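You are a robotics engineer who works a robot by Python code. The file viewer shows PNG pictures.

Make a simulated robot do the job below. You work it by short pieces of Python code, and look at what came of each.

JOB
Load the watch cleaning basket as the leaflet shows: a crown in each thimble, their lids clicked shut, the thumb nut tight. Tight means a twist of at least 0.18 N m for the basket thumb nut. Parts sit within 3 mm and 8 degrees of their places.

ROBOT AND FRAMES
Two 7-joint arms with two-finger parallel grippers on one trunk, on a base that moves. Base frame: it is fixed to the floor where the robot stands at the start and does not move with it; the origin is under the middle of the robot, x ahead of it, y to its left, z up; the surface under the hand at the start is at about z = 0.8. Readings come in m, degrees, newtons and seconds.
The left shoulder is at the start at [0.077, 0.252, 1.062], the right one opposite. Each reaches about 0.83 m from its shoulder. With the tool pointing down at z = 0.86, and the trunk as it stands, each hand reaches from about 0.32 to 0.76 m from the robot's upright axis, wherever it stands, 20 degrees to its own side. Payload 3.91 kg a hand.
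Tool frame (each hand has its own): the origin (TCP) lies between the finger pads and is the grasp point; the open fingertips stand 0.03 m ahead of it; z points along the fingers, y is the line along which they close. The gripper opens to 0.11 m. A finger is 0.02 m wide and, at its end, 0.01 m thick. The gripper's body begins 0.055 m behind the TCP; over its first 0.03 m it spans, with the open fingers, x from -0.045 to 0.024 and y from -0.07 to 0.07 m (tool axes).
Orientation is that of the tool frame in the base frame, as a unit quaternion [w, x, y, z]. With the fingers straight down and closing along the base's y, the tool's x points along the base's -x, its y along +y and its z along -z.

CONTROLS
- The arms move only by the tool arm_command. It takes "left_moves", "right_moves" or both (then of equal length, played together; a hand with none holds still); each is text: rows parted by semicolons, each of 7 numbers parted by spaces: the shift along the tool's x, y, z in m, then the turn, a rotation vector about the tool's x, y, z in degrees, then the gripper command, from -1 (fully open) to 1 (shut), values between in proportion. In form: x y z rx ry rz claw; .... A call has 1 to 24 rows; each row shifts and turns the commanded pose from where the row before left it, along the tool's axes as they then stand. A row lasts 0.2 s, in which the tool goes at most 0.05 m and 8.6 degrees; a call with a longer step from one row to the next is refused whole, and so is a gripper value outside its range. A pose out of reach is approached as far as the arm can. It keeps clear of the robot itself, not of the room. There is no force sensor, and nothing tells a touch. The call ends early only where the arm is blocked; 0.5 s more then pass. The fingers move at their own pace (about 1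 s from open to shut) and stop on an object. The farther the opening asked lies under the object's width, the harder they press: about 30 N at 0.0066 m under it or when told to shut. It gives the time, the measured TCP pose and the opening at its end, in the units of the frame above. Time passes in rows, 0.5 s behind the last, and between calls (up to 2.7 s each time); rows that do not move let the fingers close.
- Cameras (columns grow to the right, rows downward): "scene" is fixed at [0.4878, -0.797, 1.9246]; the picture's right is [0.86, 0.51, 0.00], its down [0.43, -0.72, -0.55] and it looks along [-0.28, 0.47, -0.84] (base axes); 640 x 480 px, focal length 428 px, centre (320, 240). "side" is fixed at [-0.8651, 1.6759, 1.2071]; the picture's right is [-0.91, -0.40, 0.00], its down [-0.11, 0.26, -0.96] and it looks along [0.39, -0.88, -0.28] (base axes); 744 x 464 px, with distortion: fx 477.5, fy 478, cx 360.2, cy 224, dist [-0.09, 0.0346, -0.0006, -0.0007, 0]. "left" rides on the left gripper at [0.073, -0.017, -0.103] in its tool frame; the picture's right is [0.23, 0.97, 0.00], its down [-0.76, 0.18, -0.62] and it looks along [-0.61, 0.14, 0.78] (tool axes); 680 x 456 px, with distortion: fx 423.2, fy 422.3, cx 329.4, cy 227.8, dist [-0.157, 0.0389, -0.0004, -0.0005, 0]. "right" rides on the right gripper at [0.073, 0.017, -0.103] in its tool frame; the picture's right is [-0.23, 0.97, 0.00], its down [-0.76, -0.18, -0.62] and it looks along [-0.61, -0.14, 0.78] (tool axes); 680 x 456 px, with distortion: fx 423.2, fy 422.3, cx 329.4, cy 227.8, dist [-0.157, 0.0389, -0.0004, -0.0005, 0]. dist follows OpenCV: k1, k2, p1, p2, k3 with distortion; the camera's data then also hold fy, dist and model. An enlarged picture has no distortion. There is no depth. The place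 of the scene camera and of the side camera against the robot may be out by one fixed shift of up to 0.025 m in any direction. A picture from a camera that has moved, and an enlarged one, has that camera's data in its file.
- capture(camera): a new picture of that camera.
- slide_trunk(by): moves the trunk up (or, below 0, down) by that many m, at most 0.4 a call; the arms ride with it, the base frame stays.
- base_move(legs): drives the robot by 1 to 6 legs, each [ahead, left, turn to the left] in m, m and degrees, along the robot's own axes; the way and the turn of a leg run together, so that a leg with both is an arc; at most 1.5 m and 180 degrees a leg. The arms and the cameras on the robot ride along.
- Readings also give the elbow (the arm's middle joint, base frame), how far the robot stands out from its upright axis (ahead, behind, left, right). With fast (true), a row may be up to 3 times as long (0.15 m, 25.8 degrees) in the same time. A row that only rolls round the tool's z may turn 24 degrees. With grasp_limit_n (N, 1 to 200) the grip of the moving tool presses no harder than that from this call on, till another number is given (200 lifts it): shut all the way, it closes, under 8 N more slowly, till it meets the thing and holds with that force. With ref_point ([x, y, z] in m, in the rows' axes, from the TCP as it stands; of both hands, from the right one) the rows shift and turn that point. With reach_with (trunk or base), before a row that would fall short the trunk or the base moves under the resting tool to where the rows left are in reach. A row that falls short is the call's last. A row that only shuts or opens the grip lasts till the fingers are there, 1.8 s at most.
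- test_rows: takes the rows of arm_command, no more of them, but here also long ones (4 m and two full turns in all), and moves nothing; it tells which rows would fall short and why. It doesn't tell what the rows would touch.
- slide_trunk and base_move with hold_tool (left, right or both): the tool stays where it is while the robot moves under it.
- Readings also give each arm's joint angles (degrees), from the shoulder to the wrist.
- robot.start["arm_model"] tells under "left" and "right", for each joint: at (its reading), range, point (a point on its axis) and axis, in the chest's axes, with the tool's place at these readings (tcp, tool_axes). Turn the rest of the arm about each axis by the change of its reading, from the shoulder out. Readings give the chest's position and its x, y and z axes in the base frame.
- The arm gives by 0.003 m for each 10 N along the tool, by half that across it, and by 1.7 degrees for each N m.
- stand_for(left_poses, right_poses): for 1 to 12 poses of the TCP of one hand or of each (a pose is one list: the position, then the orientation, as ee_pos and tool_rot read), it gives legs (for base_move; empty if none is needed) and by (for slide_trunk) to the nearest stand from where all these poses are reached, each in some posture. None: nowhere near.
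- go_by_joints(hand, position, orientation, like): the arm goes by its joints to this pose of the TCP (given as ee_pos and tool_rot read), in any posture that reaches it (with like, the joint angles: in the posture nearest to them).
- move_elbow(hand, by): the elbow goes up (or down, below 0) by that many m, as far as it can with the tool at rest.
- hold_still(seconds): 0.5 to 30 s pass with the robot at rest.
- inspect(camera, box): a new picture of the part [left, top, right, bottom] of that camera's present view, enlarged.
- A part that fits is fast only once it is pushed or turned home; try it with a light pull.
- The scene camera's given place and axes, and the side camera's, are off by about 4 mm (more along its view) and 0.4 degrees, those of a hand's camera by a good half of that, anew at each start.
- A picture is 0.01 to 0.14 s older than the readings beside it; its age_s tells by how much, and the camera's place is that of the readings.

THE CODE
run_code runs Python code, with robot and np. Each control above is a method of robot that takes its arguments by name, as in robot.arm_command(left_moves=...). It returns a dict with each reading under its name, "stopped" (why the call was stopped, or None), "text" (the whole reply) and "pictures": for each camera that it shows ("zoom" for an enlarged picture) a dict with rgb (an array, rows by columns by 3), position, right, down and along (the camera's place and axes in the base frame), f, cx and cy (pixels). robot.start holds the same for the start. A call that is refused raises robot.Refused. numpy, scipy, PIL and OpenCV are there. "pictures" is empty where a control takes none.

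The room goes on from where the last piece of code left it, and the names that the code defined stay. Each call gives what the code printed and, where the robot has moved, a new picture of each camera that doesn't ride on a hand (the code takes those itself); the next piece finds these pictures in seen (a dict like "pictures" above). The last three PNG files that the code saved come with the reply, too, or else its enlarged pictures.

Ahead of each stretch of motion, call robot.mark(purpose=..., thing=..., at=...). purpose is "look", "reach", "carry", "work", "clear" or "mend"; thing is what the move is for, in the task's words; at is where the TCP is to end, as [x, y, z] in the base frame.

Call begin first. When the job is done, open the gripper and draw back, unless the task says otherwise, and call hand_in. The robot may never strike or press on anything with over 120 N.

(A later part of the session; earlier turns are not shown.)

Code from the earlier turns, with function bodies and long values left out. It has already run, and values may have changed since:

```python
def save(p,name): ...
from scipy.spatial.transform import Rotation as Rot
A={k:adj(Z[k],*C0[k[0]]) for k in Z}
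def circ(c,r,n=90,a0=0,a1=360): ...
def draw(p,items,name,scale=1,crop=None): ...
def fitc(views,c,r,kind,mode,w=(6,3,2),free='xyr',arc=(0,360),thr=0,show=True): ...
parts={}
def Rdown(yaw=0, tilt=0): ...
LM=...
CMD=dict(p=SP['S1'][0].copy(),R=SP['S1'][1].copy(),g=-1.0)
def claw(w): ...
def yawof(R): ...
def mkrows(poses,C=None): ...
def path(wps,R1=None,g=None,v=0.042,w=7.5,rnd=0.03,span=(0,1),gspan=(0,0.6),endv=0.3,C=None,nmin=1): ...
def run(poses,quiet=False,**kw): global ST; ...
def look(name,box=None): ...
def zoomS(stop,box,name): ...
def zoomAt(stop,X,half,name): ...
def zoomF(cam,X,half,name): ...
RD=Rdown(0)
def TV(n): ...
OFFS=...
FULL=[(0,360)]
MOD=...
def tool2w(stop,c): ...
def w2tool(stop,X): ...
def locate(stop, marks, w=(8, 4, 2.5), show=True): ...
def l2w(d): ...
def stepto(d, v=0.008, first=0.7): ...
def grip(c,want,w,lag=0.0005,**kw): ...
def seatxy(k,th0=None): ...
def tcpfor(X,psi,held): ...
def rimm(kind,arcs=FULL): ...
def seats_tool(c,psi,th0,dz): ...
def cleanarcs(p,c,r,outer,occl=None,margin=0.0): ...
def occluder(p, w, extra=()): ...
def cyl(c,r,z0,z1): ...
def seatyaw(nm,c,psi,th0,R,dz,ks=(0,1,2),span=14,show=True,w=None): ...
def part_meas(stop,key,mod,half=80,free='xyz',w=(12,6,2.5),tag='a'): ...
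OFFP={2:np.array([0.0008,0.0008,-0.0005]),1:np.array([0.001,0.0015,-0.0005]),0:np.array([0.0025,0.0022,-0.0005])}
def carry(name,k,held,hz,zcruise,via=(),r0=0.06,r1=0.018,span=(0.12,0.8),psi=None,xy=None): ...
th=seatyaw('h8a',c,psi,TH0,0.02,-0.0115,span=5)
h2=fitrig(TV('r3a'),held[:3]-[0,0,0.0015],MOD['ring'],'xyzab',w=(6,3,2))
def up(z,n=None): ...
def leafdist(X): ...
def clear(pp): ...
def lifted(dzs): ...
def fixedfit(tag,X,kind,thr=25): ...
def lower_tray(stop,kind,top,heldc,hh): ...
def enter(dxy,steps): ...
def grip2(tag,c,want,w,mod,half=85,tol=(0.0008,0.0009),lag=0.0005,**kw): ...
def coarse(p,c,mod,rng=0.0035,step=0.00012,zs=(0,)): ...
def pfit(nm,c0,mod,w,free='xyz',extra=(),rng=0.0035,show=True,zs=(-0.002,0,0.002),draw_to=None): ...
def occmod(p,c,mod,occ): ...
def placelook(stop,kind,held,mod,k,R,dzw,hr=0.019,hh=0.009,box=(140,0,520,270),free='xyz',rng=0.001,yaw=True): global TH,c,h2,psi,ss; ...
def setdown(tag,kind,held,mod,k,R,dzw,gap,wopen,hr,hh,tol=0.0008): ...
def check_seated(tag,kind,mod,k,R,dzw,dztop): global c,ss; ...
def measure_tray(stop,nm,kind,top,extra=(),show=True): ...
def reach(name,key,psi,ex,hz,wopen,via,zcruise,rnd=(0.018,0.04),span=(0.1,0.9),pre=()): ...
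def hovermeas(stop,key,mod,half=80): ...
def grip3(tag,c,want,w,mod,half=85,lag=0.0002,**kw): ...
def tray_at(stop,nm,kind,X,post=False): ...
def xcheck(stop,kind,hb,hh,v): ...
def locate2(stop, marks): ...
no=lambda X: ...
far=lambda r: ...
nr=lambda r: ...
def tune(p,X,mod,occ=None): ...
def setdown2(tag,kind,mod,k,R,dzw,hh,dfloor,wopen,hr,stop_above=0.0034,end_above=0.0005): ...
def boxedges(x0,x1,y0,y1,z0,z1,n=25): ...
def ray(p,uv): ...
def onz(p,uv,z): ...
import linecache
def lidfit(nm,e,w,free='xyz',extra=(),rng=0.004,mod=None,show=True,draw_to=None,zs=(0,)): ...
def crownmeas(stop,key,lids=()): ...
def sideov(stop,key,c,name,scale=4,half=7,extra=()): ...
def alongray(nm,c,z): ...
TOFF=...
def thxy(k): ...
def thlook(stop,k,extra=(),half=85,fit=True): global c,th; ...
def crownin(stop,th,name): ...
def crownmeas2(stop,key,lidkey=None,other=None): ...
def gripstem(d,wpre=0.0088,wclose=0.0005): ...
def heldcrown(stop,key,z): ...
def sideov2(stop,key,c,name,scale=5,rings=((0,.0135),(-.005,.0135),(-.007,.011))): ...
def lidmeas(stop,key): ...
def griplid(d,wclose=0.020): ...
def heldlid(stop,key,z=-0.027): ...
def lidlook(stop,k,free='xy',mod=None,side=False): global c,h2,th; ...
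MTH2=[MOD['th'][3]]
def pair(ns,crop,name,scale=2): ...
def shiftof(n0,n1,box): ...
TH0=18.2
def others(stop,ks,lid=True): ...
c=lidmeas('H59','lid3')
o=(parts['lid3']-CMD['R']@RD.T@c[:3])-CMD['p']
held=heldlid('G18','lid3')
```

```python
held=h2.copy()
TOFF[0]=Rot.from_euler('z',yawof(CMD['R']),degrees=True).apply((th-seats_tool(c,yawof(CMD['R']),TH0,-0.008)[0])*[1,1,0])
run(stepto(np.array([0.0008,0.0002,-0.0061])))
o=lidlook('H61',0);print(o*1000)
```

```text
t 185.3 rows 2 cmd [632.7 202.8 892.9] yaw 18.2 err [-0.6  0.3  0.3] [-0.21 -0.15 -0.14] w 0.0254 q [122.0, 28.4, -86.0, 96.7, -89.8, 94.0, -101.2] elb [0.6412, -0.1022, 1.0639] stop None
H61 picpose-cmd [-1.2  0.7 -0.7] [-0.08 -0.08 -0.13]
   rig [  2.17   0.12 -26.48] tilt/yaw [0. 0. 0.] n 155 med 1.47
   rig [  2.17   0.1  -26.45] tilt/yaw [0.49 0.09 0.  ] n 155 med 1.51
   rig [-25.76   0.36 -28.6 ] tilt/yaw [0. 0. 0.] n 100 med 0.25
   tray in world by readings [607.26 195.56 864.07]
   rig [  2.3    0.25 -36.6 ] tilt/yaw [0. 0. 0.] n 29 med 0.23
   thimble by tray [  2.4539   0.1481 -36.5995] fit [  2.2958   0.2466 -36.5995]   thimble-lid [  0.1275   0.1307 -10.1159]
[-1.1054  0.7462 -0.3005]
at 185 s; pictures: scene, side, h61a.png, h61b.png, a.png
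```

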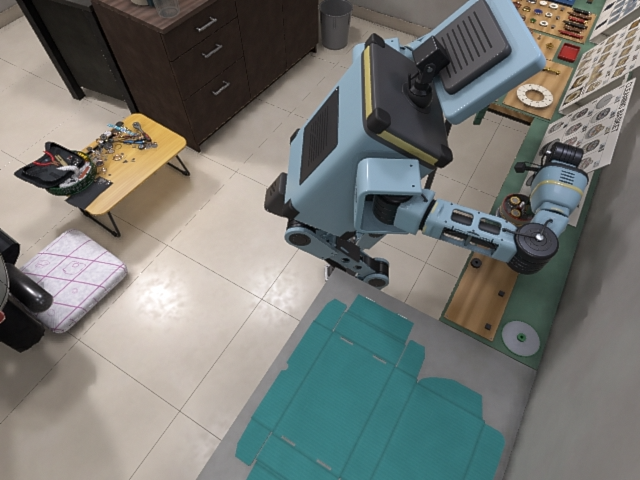

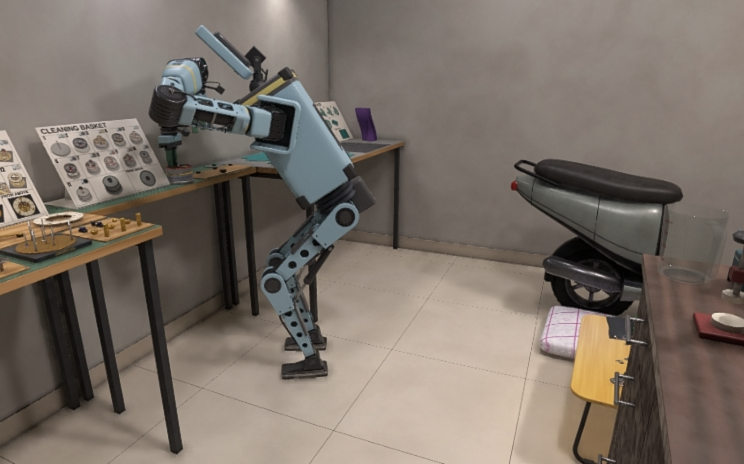

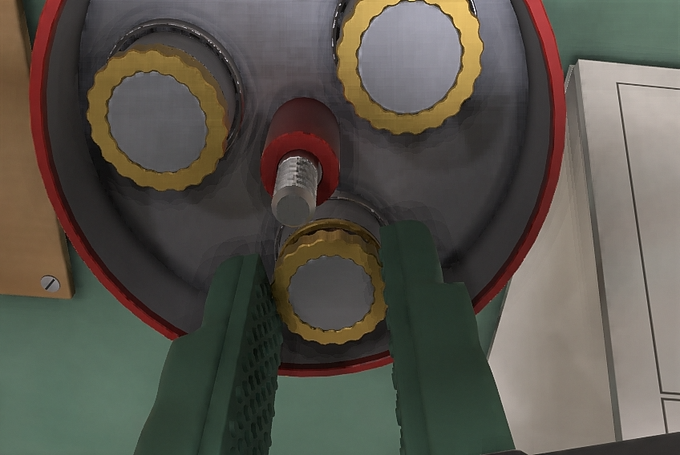

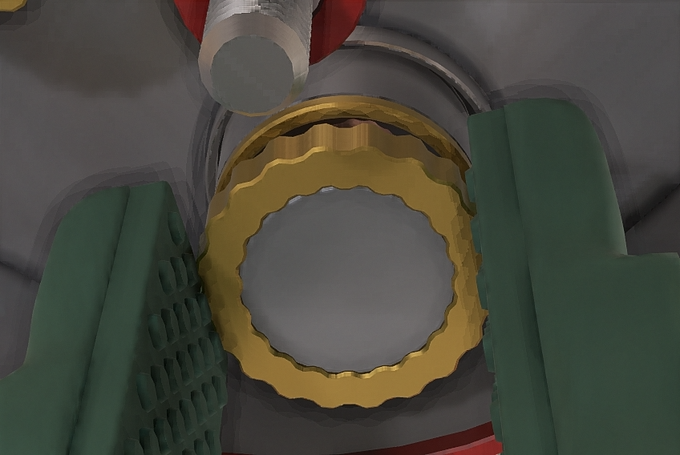

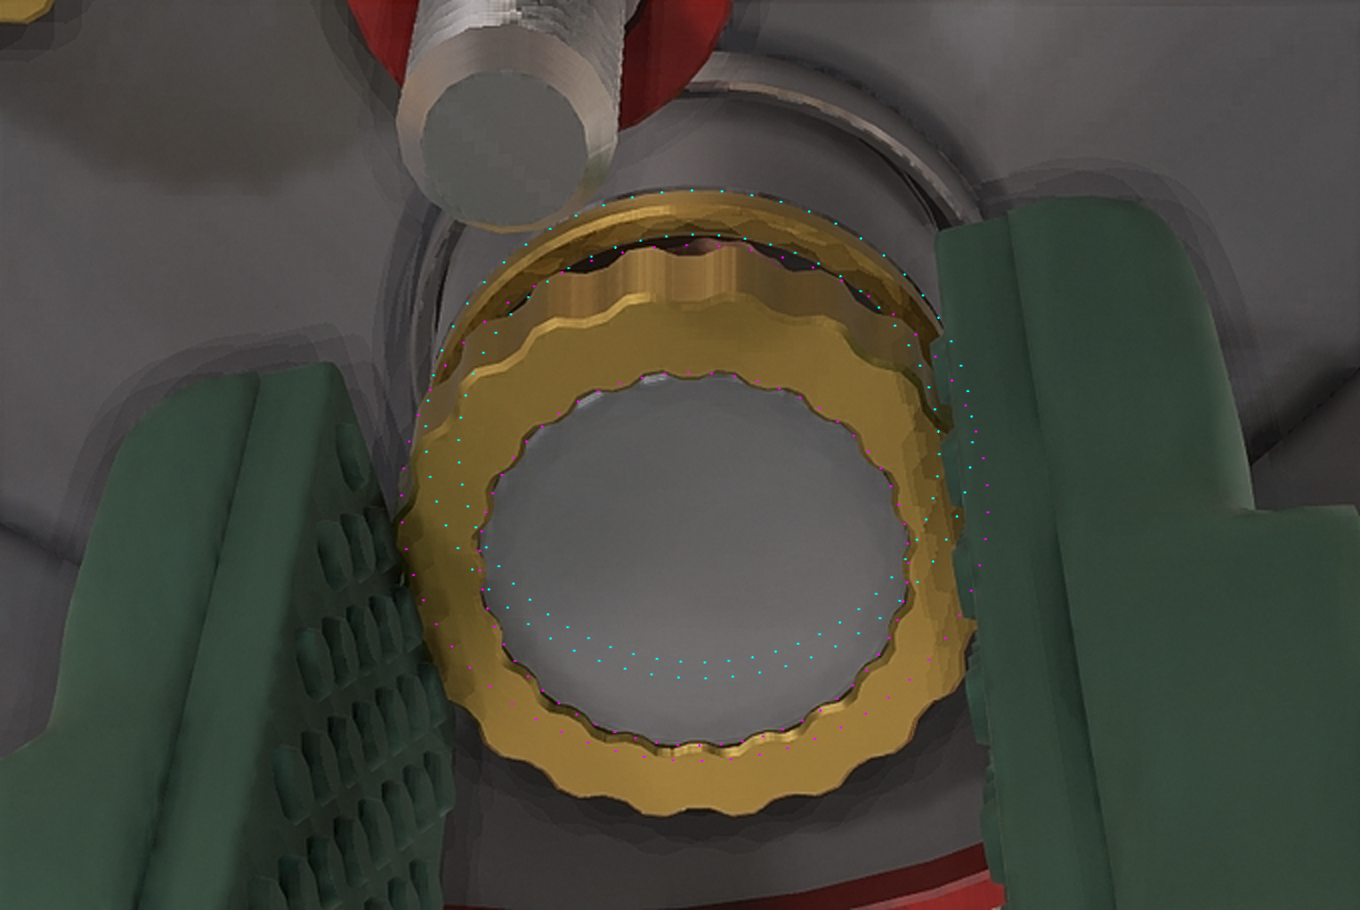

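```python
robot.mark(purpose='work',thing='lid 3',at=[float(x) for x in CMD['p']-[0,0,0.005]])
run(lifted((-0.0015,-0.0037,-0.0060,-0.0085,-0.0110))[0])
o=lidlook('H62',0,mod=MTH2);print(o*1000)
pair(['h61b','h62b'],(150,30,550,180),'b')
```

```text
t 186.7 rows 5 cmd [632.7 202.8 881.9] yaw 18.2 err [-0.3  1.7  4.4] [ 0.39 -0.28 -0.14] w 0.0255 q [121.4, 28.5, -86.2, 96.9, -90.7, 93.2, -101.1] elb [0.6376, -0.1043, 1.0595] stop None
H62 picpose-cmd [-1.7  1.8  5. ] [ 0.25 -0.35 -0.06]
   rig [  2.7   -0.06 -26.55] tilt/yaw [0. 0. 0.] n 154 med 1.30
   rig [  2.94  -0.15 -26.98] tilt/yaw [ 0.07 -0.43  0.  ] n 154 med 1.27
   rig [-26.16  -0.56 -22.87] tilt/yaw [0. 0. 0.] n 102 med 0.27
   tray in world by readings [607.14 195.99 863.54]
no thimble fit need at least one array to concatenate
   thimble by tray [  2.0589  -0.773  -30.8732] fit [  2.0589  -0.773  -30.8732]   thimble-lid [-0.6445 -0.7144 -4.3184]
[-1.0178  1.7446  4.9732]
at 187 s; pictures: scene, side, h62b.png, a.png, b.png
```

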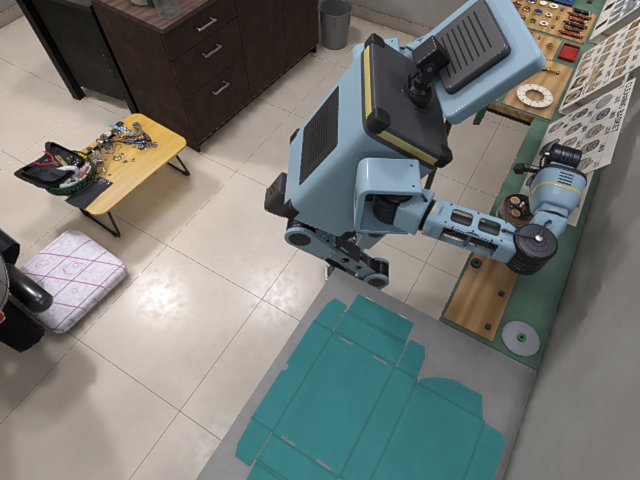

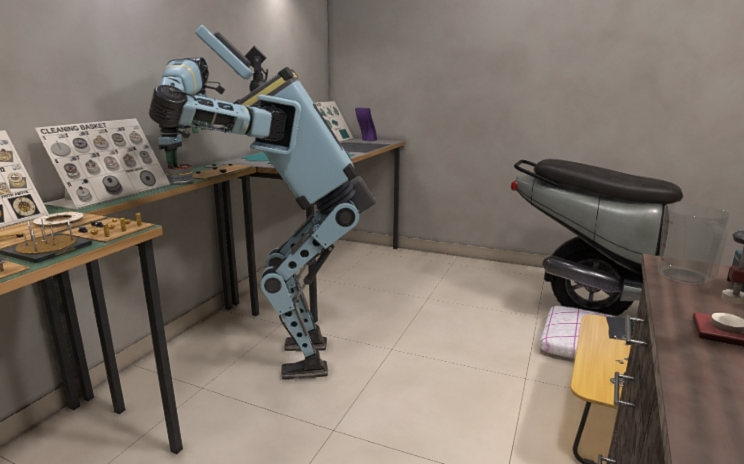

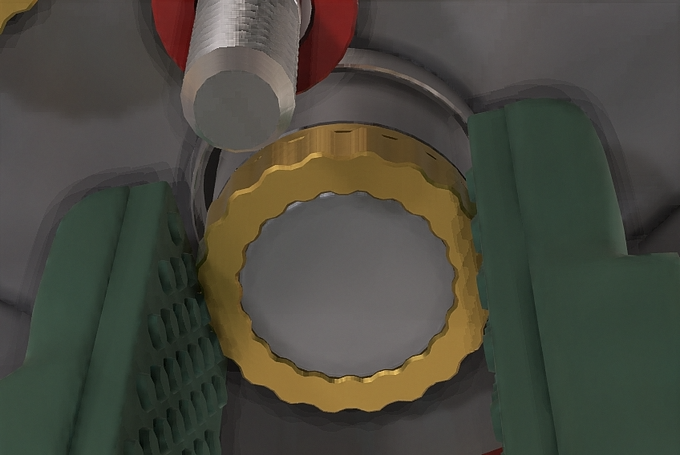

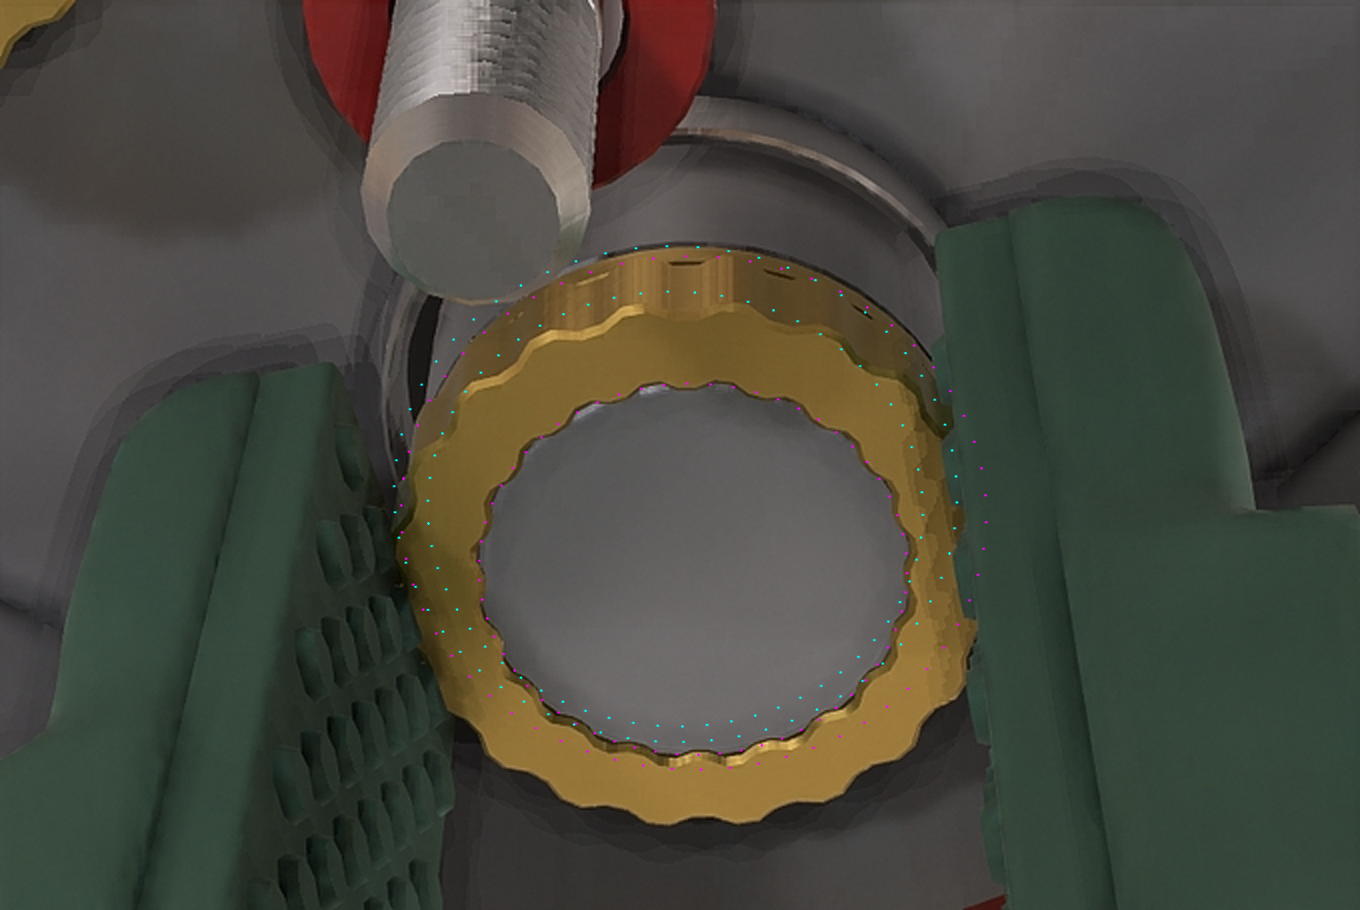

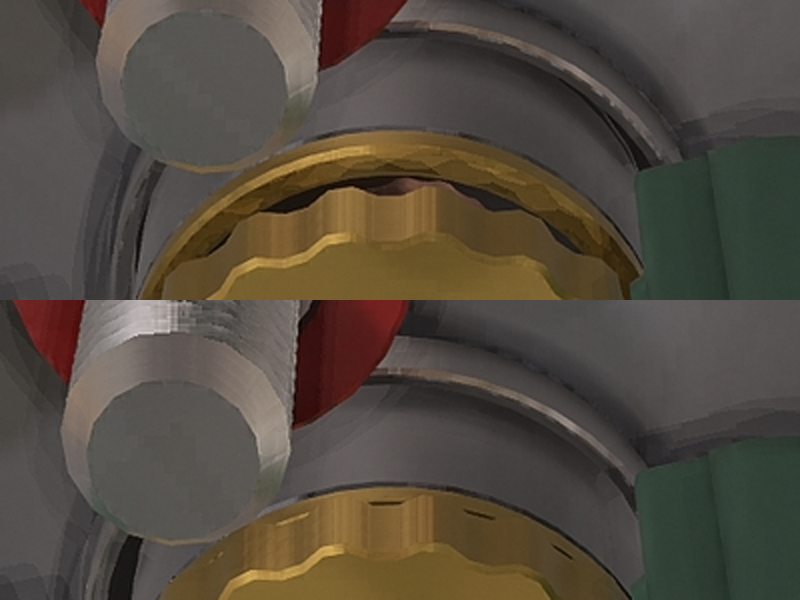

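```python
D=l2w([0.0,-0.0002,0.0073]);p0=CMD['p']
run([(p0+D*[1,1,f_],CMD['R'],CMD['g']) for f_ in(0.55,1)])
o=lidlook('H63',0,mod=MTH2);print(o*1000)
pair(['h62b','h63b'],(150,30,550,180),'b')
s=seats_tool(c,yawof(CMD['R']),TH0,-0.0202)[0];print('seat-lid',(s-h2)*1000)
draw(TV('h63b'),[circ(s,.0147,120),(circ([h2[0],h2[1],h2[2]-0.0199],.013,120),(0,255,255))],'a',2);
```

```text
t 187.7 rows 2 cmd [632.8 202.6 889.2] yaw 18.2 err [-1.4  1.2 -0.5] [-0.11 -0.02 -0.25] w 0.0254 q [121.6, 28.4, -86.1, 96.7, -90.2, 93.7, -101.2] elb [0.6362, -0.1047, 1.0577] stop None
H63 picpose-cmd [-2.7  1.7 -1.4] [-0.05 -0.03 -0.05]
   rig [  2.66  -0.04 -26.45] tilt/yaw [0. 0. 0.] n 155 med 1.29
   rig [  2.28   0.12 -25.73] tilt/yaw [-0.24  0.7   0.  ] n 155 med 1.51
   rig [-25.61   0.23 -24.26] tilt/yaw [0. 0. 0.] n 103 med 0.25
   tray in world by readings [606.3  196.3  864.01]
no thimble fit need at least one array to concatenate
   thimble by tray [  2.6113   0.0135 -32.2565] fit [  2.6113   0.0135 -32.2565]   thimble-lid [-0.0505  0.055  -5.8095]
[-1.3594  1.0149 -0.9435]
seat-lid [  0.7329   0.2713 -18.0095]
at 188 s; pictures: scene, side, h63b.png, b.png, a.png
```

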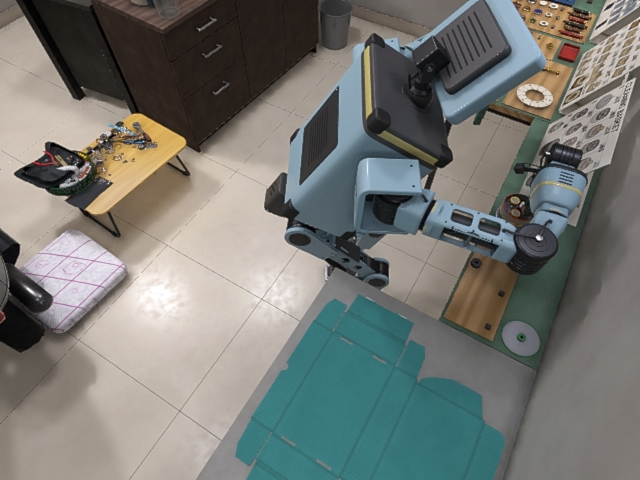

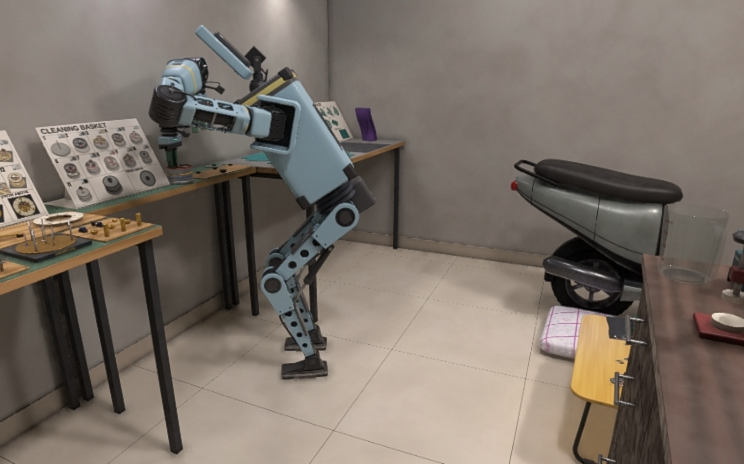

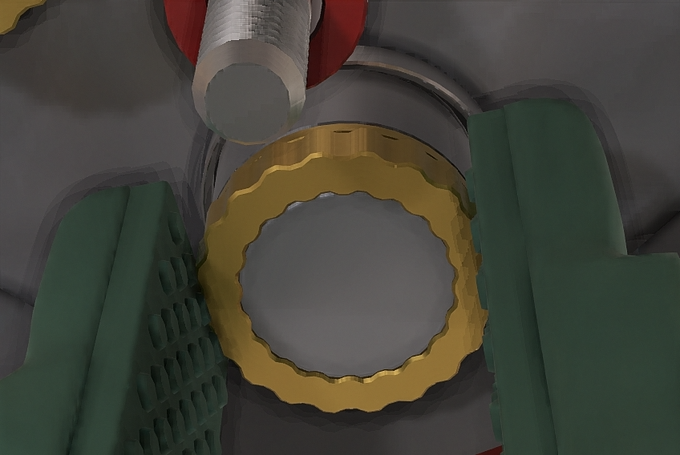

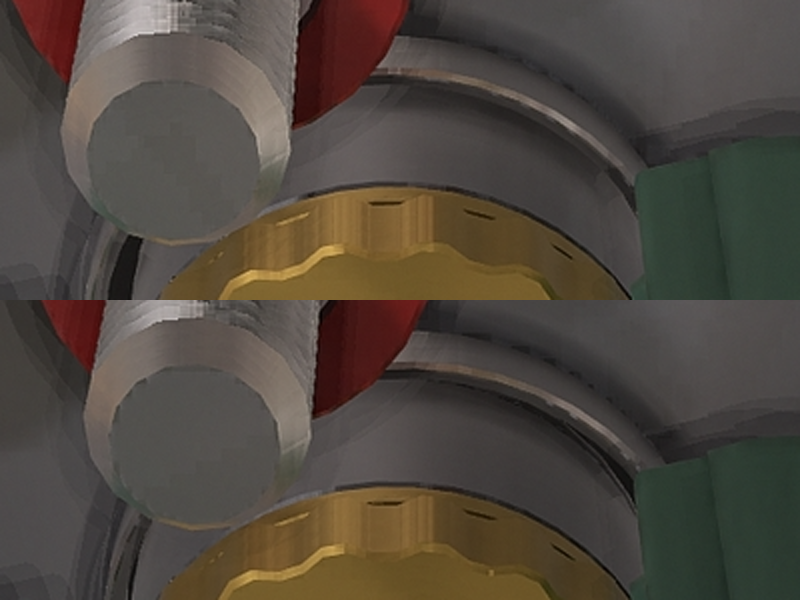

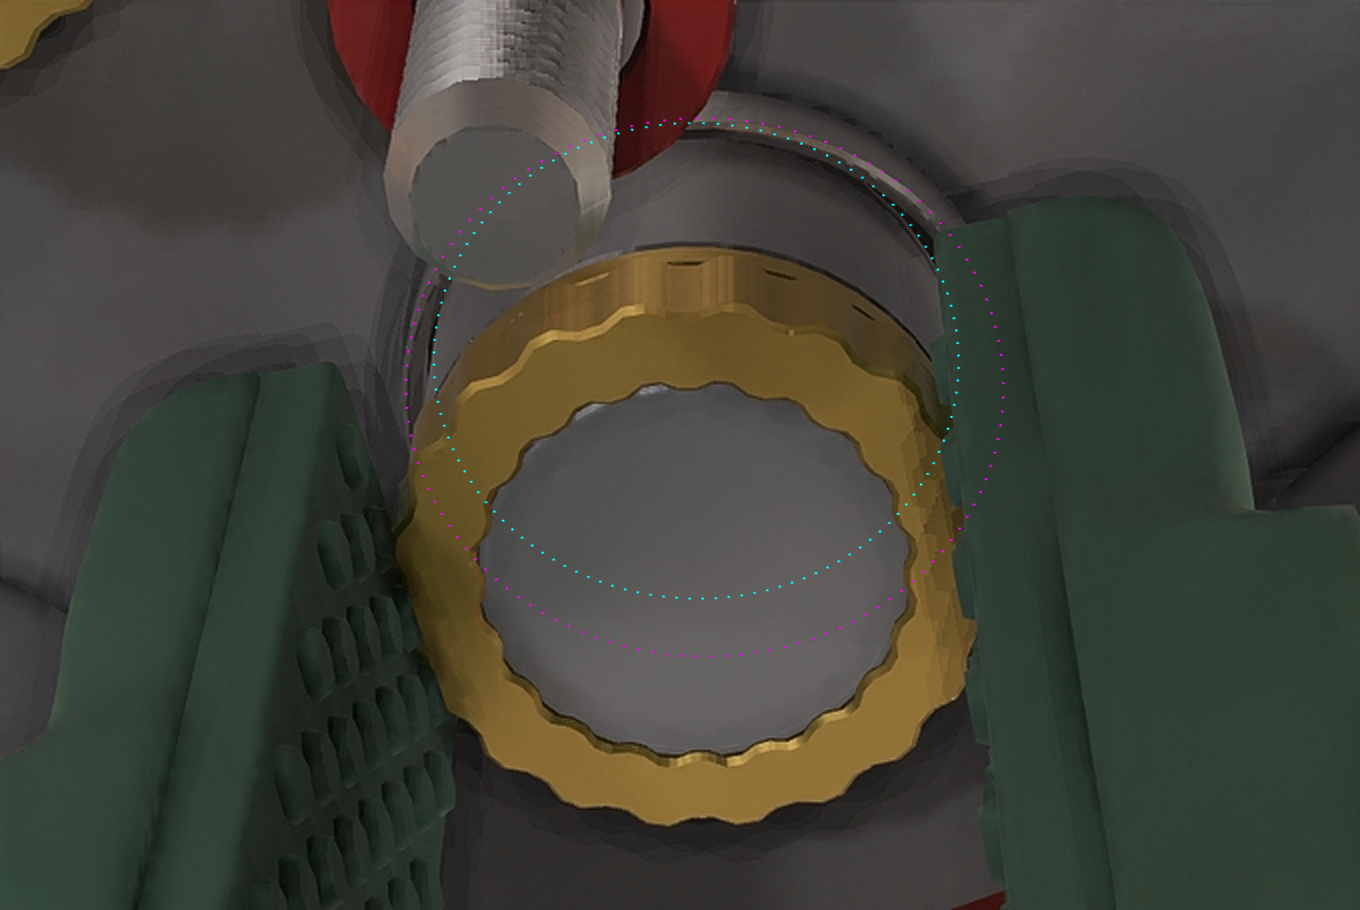

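```python
robot.mark(purpose='clear',thing='lid 3',at=[float(x) for x in CMD['p']-[0,0,0.001]])
D=l2w([0.0006,0.0002,-0.0012]);p0=CMD['p']
run([(p0+D,CMD['R'],CMD['g']),(p0+D,CMD['R'],CMD['g']),(p0+D,CMD['R'],claw(0.0325))])
o=lidlook('R16',0,mod=MTH2);print(o*1000)
TH=seatyaw('r16a',c,yawof(CMD['R']),TH0,0.0147,-0.0202,span=5)
others('R16',[0,1,2])
S3=seats_tool(c,yawof(CMD['R']),TH0,-0.0202);draw(TV('r16a'),[circ(s,.0147,80) for s in S3],'a',2);save(A['r16b'],'b.png');save(A['h59g'],'c.png')
```

```text
t 188.5 rows 3 cmd [633.3 202.9 888. ] yaw 18.2 err [-1.5  2.7 -1.8] [-0.09 -0.13 -0.14] w 0.0325 q [121.4, 28.4, -86.2, 96.6, -90.5, 93.5, -101.3] elb [0.6402, -0.1037, 1.0575] stop None
R16 picpose-cmd [-2.2  2.7 -0.6] [-0.08 -0.04 -0.04]
   rig [  2.24  -0.22 -24.95] tilt/yaw [0. 0. 0.] n 183 med 1.52
   rig [  2.05  -0.15 -24.61] tilt/yaw [-0.1   0.54  0.  ] n 182 med 1.50
   rig [-26.11  -0.27 -22.22] tilt/yaw [0. 0. 0.] n 103 med 0.25
   tray in world by readings [606.72 197.22 864.58]
no thimble fit need at least one array to concatenate
   thimble by tray [  2.1072  -0.4833 -30.2228] fit [  2.1072  -0.4833 -30.2228]   thimble-lid [-0.1285 -0.2667 -5.268 ]
[-1.5432  1.2669 -1.7772]
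r16a seat yaw 17.95 score 2.9 median 2.2
  seat 0 lid off seat [-0.39 -0.07] top under rim 3.17 tilt [ 0.1 -0.6]
  seat 1 lid off seat [ 0.16 -0.16] top under rim 3.62 tilt [ 2.2 -0.3]
  seat 2 lid off seat [ 0.4 -0.2] top under rim 3.35 tilt [0.2 1.1]
at 189 s; pictures: scene, side, a.png, b.png, c.png
```

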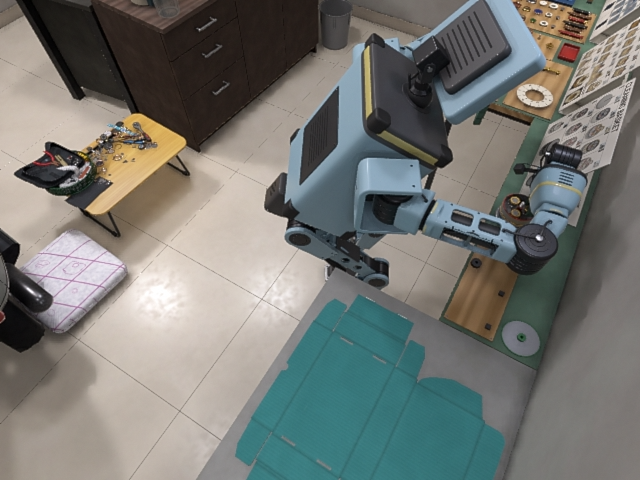

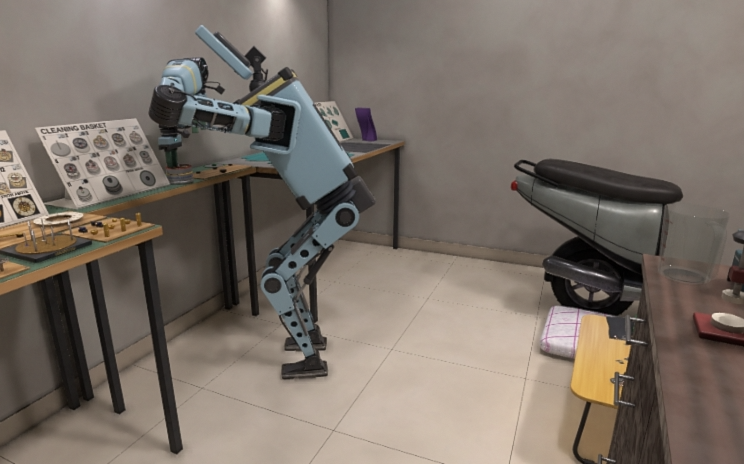

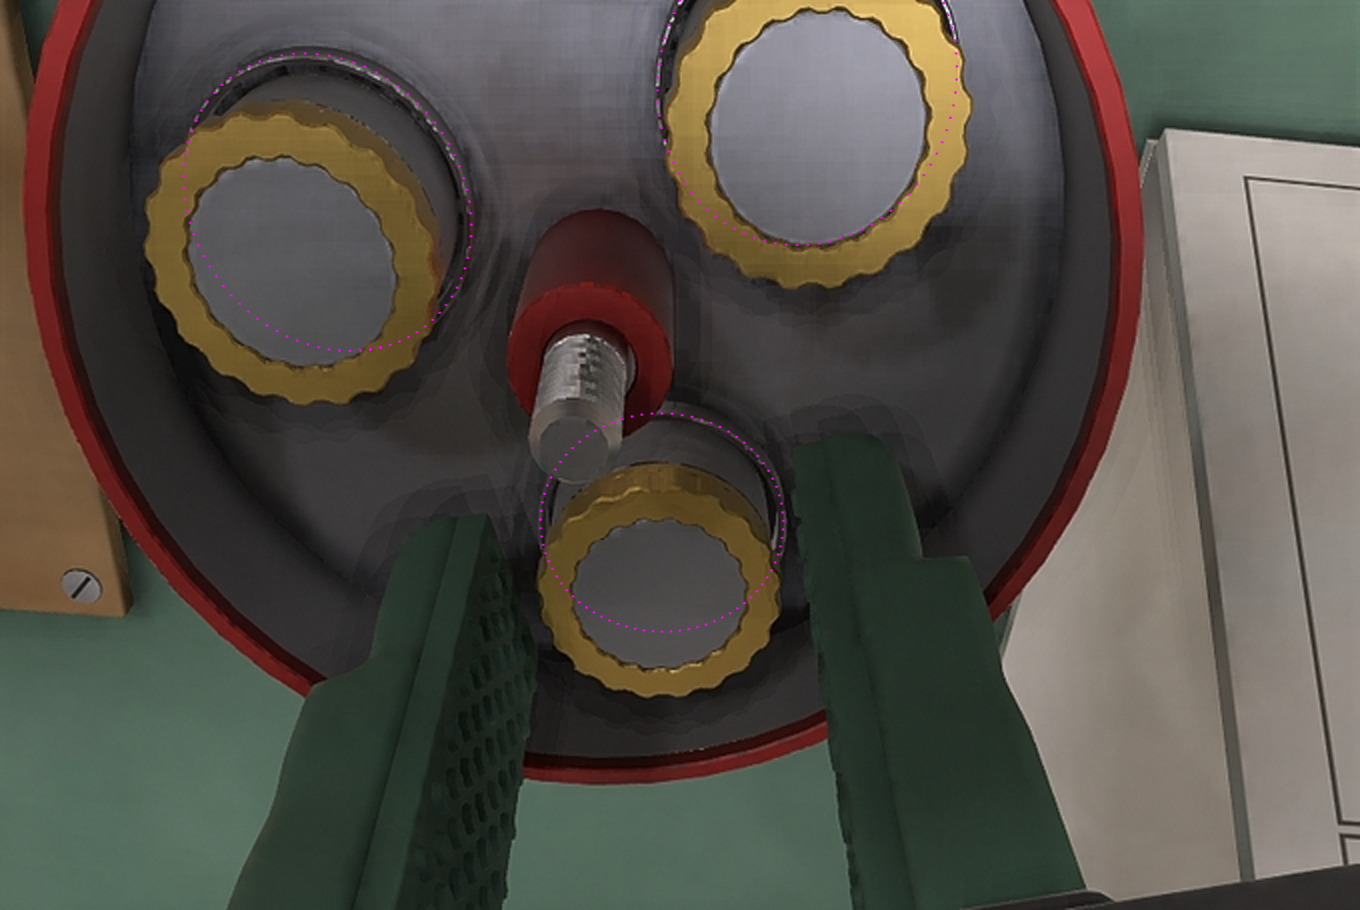

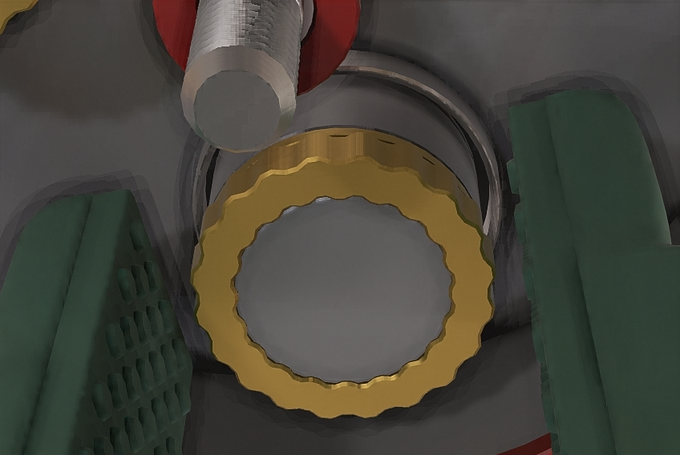

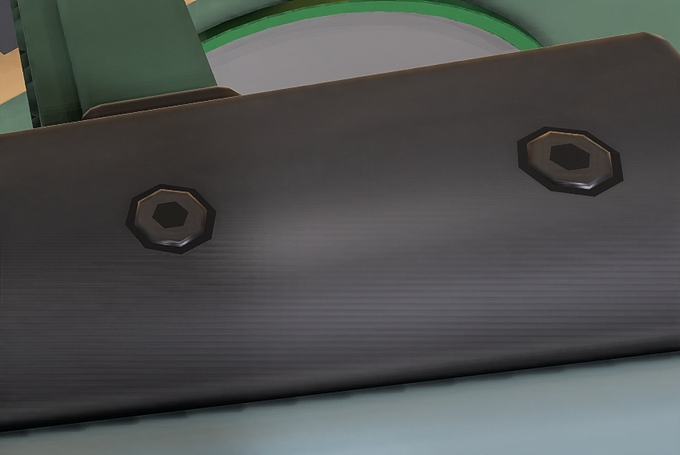

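```python
print({k:np.round(np.array(v)*1000,1) for k,v in LM.items()})
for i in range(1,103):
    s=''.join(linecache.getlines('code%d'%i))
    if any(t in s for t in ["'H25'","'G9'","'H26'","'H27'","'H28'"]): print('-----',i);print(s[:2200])
```

```text
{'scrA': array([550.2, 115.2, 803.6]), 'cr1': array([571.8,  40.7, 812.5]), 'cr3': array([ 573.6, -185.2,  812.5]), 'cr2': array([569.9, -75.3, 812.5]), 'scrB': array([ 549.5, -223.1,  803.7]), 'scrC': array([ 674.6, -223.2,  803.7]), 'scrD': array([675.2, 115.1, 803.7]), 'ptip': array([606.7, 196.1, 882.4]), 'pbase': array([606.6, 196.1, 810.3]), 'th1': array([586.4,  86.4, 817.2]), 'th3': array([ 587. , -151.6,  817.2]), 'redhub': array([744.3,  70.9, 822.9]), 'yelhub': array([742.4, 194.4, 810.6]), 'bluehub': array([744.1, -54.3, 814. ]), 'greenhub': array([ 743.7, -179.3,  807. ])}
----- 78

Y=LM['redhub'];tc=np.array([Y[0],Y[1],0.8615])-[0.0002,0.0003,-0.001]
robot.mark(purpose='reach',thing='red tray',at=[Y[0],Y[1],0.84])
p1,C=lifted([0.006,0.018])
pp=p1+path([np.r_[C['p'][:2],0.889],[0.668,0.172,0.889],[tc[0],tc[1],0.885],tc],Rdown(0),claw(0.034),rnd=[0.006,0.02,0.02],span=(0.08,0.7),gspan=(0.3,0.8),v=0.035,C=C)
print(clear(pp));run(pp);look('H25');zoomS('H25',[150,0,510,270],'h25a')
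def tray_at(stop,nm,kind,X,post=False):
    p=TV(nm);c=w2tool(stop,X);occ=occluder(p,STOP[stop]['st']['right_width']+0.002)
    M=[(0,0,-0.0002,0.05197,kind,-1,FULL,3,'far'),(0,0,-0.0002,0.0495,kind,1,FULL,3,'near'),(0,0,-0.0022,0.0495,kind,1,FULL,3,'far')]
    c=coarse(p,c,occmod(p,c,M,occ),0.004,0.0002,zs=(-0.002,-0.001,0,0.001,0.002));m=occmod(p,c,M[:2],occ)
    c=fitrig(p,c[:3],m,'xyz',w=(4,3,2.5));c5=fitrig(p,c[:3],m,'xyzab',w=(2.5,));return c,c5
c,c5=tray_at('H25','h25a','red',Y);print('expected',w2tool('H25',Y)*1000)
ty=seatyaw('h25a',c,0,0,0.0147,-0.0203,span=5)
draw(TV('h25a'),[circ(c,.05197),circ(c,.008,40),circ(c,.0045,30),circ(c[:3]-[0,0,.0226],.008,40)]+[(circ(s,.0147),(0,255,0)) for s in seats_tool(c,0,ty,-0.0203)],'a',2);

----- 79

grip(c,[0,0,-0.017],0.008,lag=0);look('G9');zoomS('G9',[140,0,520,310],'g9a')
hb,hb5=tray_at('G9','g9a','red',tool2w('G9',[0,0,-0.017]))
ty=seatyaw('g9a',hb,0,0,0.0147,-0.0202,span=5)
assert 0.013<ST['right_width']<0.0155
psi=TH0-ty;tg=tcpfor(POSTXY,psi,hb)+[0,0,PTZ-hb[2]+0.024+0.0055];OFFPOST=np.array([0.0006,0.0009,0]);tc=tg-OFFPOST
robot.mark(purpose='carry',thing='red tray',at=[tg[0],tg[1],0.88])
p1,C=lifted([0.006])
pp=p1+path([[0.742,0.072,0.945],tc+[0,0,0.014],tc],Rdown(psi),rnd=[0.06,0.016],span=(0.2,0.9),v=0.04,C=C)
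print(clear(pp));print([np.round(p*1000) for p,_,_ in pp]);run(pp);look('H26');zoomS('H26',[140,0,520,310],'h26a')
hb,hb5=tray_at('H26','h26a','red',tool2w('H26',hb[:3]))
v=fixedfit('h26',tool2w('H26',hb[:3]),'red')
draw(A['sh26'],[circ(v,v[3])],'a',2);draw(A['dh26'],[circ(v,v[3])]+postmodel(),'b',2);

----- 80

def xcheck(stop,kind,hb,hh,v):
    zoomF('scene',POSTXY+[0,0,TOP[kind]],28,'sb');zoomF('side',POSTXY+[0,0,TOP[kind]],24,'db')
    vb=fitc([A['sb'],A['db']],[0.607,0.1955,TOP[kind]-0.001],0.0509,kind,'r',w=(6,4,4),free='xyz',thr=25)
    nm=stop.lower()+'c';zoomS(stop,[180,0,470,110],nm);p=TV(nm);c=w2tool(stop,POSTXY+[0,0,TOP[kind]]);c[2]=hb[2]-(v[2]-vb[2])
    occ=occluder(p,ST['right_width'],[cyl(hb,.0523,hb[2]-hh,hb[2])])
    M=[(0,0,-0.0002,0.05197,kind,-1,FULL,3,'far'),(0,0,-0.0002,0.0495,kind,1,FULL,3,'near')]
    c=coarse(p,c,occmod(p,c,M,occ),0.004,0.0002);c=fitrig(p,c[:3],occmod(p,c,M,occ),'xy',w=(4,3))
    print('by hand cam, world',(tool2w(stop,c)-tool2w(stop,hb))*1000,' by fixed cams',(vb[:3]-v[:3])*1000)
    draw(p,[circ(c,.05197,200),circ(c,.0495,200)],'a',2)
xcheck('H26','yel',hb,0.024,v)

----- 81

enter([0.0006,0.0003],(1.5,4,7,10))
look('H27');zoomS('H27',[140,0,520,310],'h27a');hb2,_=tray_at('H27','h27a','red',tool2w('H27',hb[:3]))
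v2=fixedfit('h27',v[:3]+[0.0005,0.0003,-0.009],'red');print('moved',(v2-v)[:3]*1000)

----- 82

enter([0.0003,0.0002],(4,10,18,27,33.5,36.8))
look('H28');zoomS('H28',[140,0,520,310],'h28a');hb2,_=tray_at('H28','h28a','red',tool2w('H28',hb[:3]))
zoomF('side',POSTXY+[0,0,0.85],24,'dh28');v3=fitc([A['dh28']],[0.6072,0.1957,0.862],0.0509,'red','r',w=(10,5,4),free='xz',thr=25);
at 189 s; pictures: none, as the robot has not moved
```

```python
parts['cover']=np.array(LM['greenhub']).copy()
tg=parts['cover']*[1,1,0]+[0,0,0.8475];tc=tg-[-0.001,0.0007,-0.0012]
pp=path([up(0.928),np.r_[tc[:2],0.893],tc],Rdown(0),claw(0.034),rnd=[0.016,0.05],span=(0.2,0.8),gspan=(0.2,0.8))
print(clear(pp));t_=robot.test_rows(right_moves=mkrows(pp));print(t_['text'])
```

```text
[28, 37, 54, 77, 111, 148, 187, 226, 265, 305, 343, 374, 384, 385]
every row is in reach
at 189 s; pictures: scene, side
```

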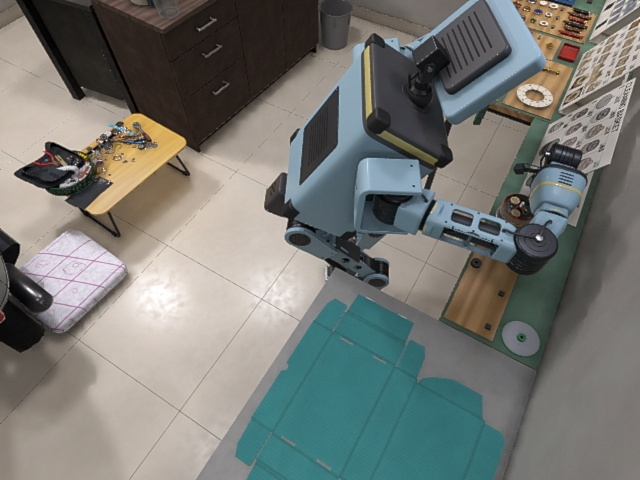

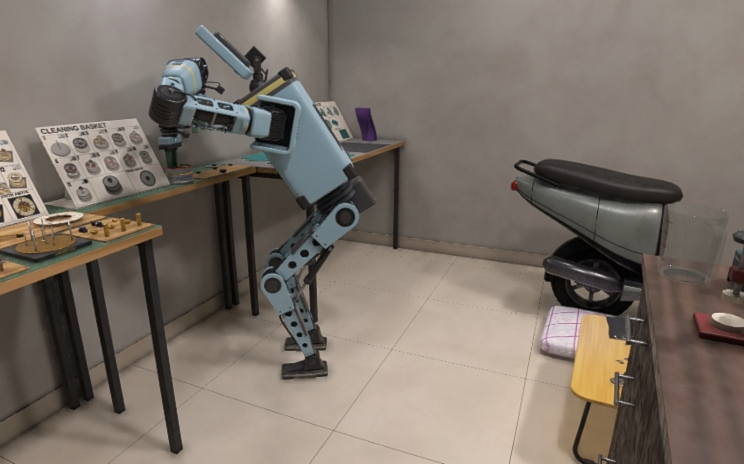

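```python
pp=path([up(0.928),np.r_[tc[:2],0.893],tc],Rdown(0),None,rnd=[0.016,0.05],span=(0.2,0.8))
robot.mark(purpose='reach',thing='green cover',at=[float(tg[0]),float(tg[1]),0.832])
run(pp);look('H64');zoomS('H64',[150,0,510,270],'h64a');zoomAt('H64',parts['cover'],60,'h64b');print(w2tool('H64',parts['cover'])*1000)
zoomF('side',parts['cover'],20,'dz')
```

```text
t 191.9 rows 14 cmd [ 744.7 -180.   848.7] yaw 0.0 err [-1.5  1.4 -1.7] [-0.23  0.11 -0.11] w 0.0325 q [110.5, 83.8, -81.7, 104.4, -92.0, 87.2, -130.7] elb [0.5199, -0.3903, 1.0556] stop None
H64 picpose-cmd [-2.7  3.3 -2.1] [ 0.01  0.08 -0.06]
[  1.1859  -1.5665 -39.7483]
at 192 s; pictures: scene, side, h64a.png, h64b.png, dz.png
```

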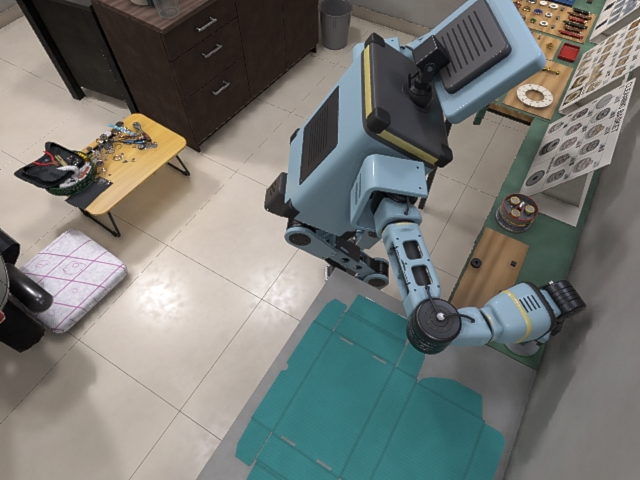

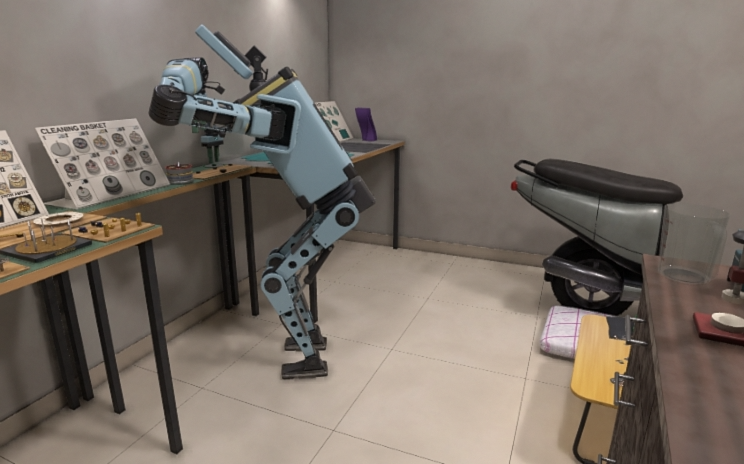

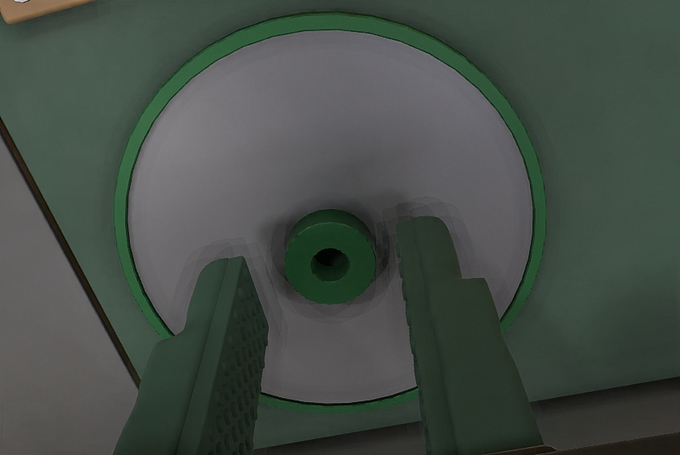

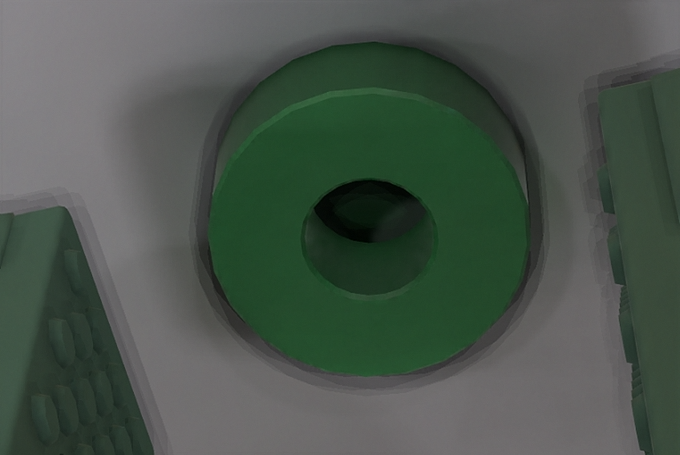

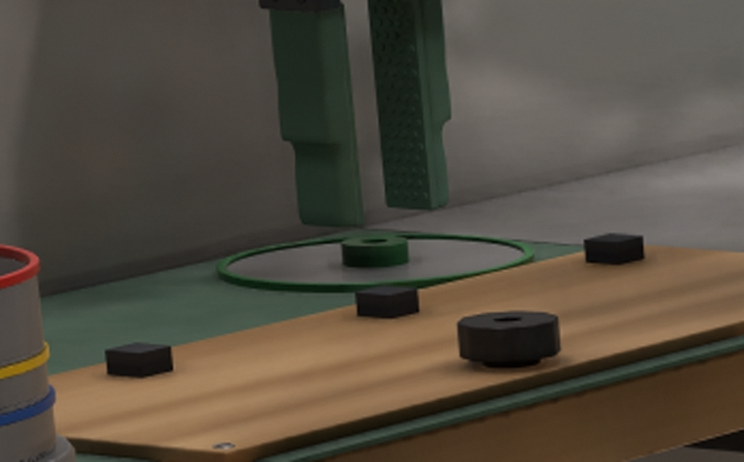

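```python
e=w2tool('H64',parts['cover']);p=TV('h64b');pa=TV('h64a');occ=occluder(pa,0.0345)
v=fitc([p],e,0.0108,'green',-1,w=(25,8,4),free='xyr',arc=(-80,80),thr=1)
vh=fitc([p],v[:3],0.0045,'gray',1,w=(12,5,3),free='xyr',arc=(100,260),thr=1)
vb=fitc([p],v[:3]-[0,0,0.007],v[3],'green',-1,w=(15,6,4),free='z',arc=(120,230),thr=1)
m=occmod(pa,v,[(0,0,-0.0065,0.0495,'green',1,FULL,2,'near')],occ)
m2=occmod(pa,v,[(0,0,-0.0065,0.0495,'green',1,FULL,2,None)],occ)
vr=fitc([pa],v[:3]-[0,0,0.0065],0.0495,'green',1,w=(8,4,3),free='xyr',arc=m2[0][6],thr=2)
vr2=fitc([pa],v[:3]-[0,0,0.0065],0.0495,'green',1,w=(8,4,3),free='yzr',arc=m2[0][6],thr=2)
draw(p,[circ(v,v[3]),circ(v,0.0045),circ(vb,vb[3])],'a',2)
draw(pa,[circ(vr2,vr2[3]),circ(vr2,.052)],'b',2)
sideov2('H64','cover',v,'c',rings=((0,v[3]),(vb[2]-v[2],v[3]),(vr2[2]-v[2],.052)));
```

```text
fit [  1.79  -0.08 -39.75  10.97] n 120 med 0.30
   fit [  1.8   -0.05 -39.75   4.26] n 101 med 0.23
   fit [  1.79  -0.08 -46.4   10.97] n 120 med 0.26
   fit [  1.62  -0.06 -46.25  48.71] n 360 med 0.24
   fit [  1.79  -0.1  -46.58  48.81] n 360 med 0.24
at 192 s; pictures: b.png, dz.png, c.png
```

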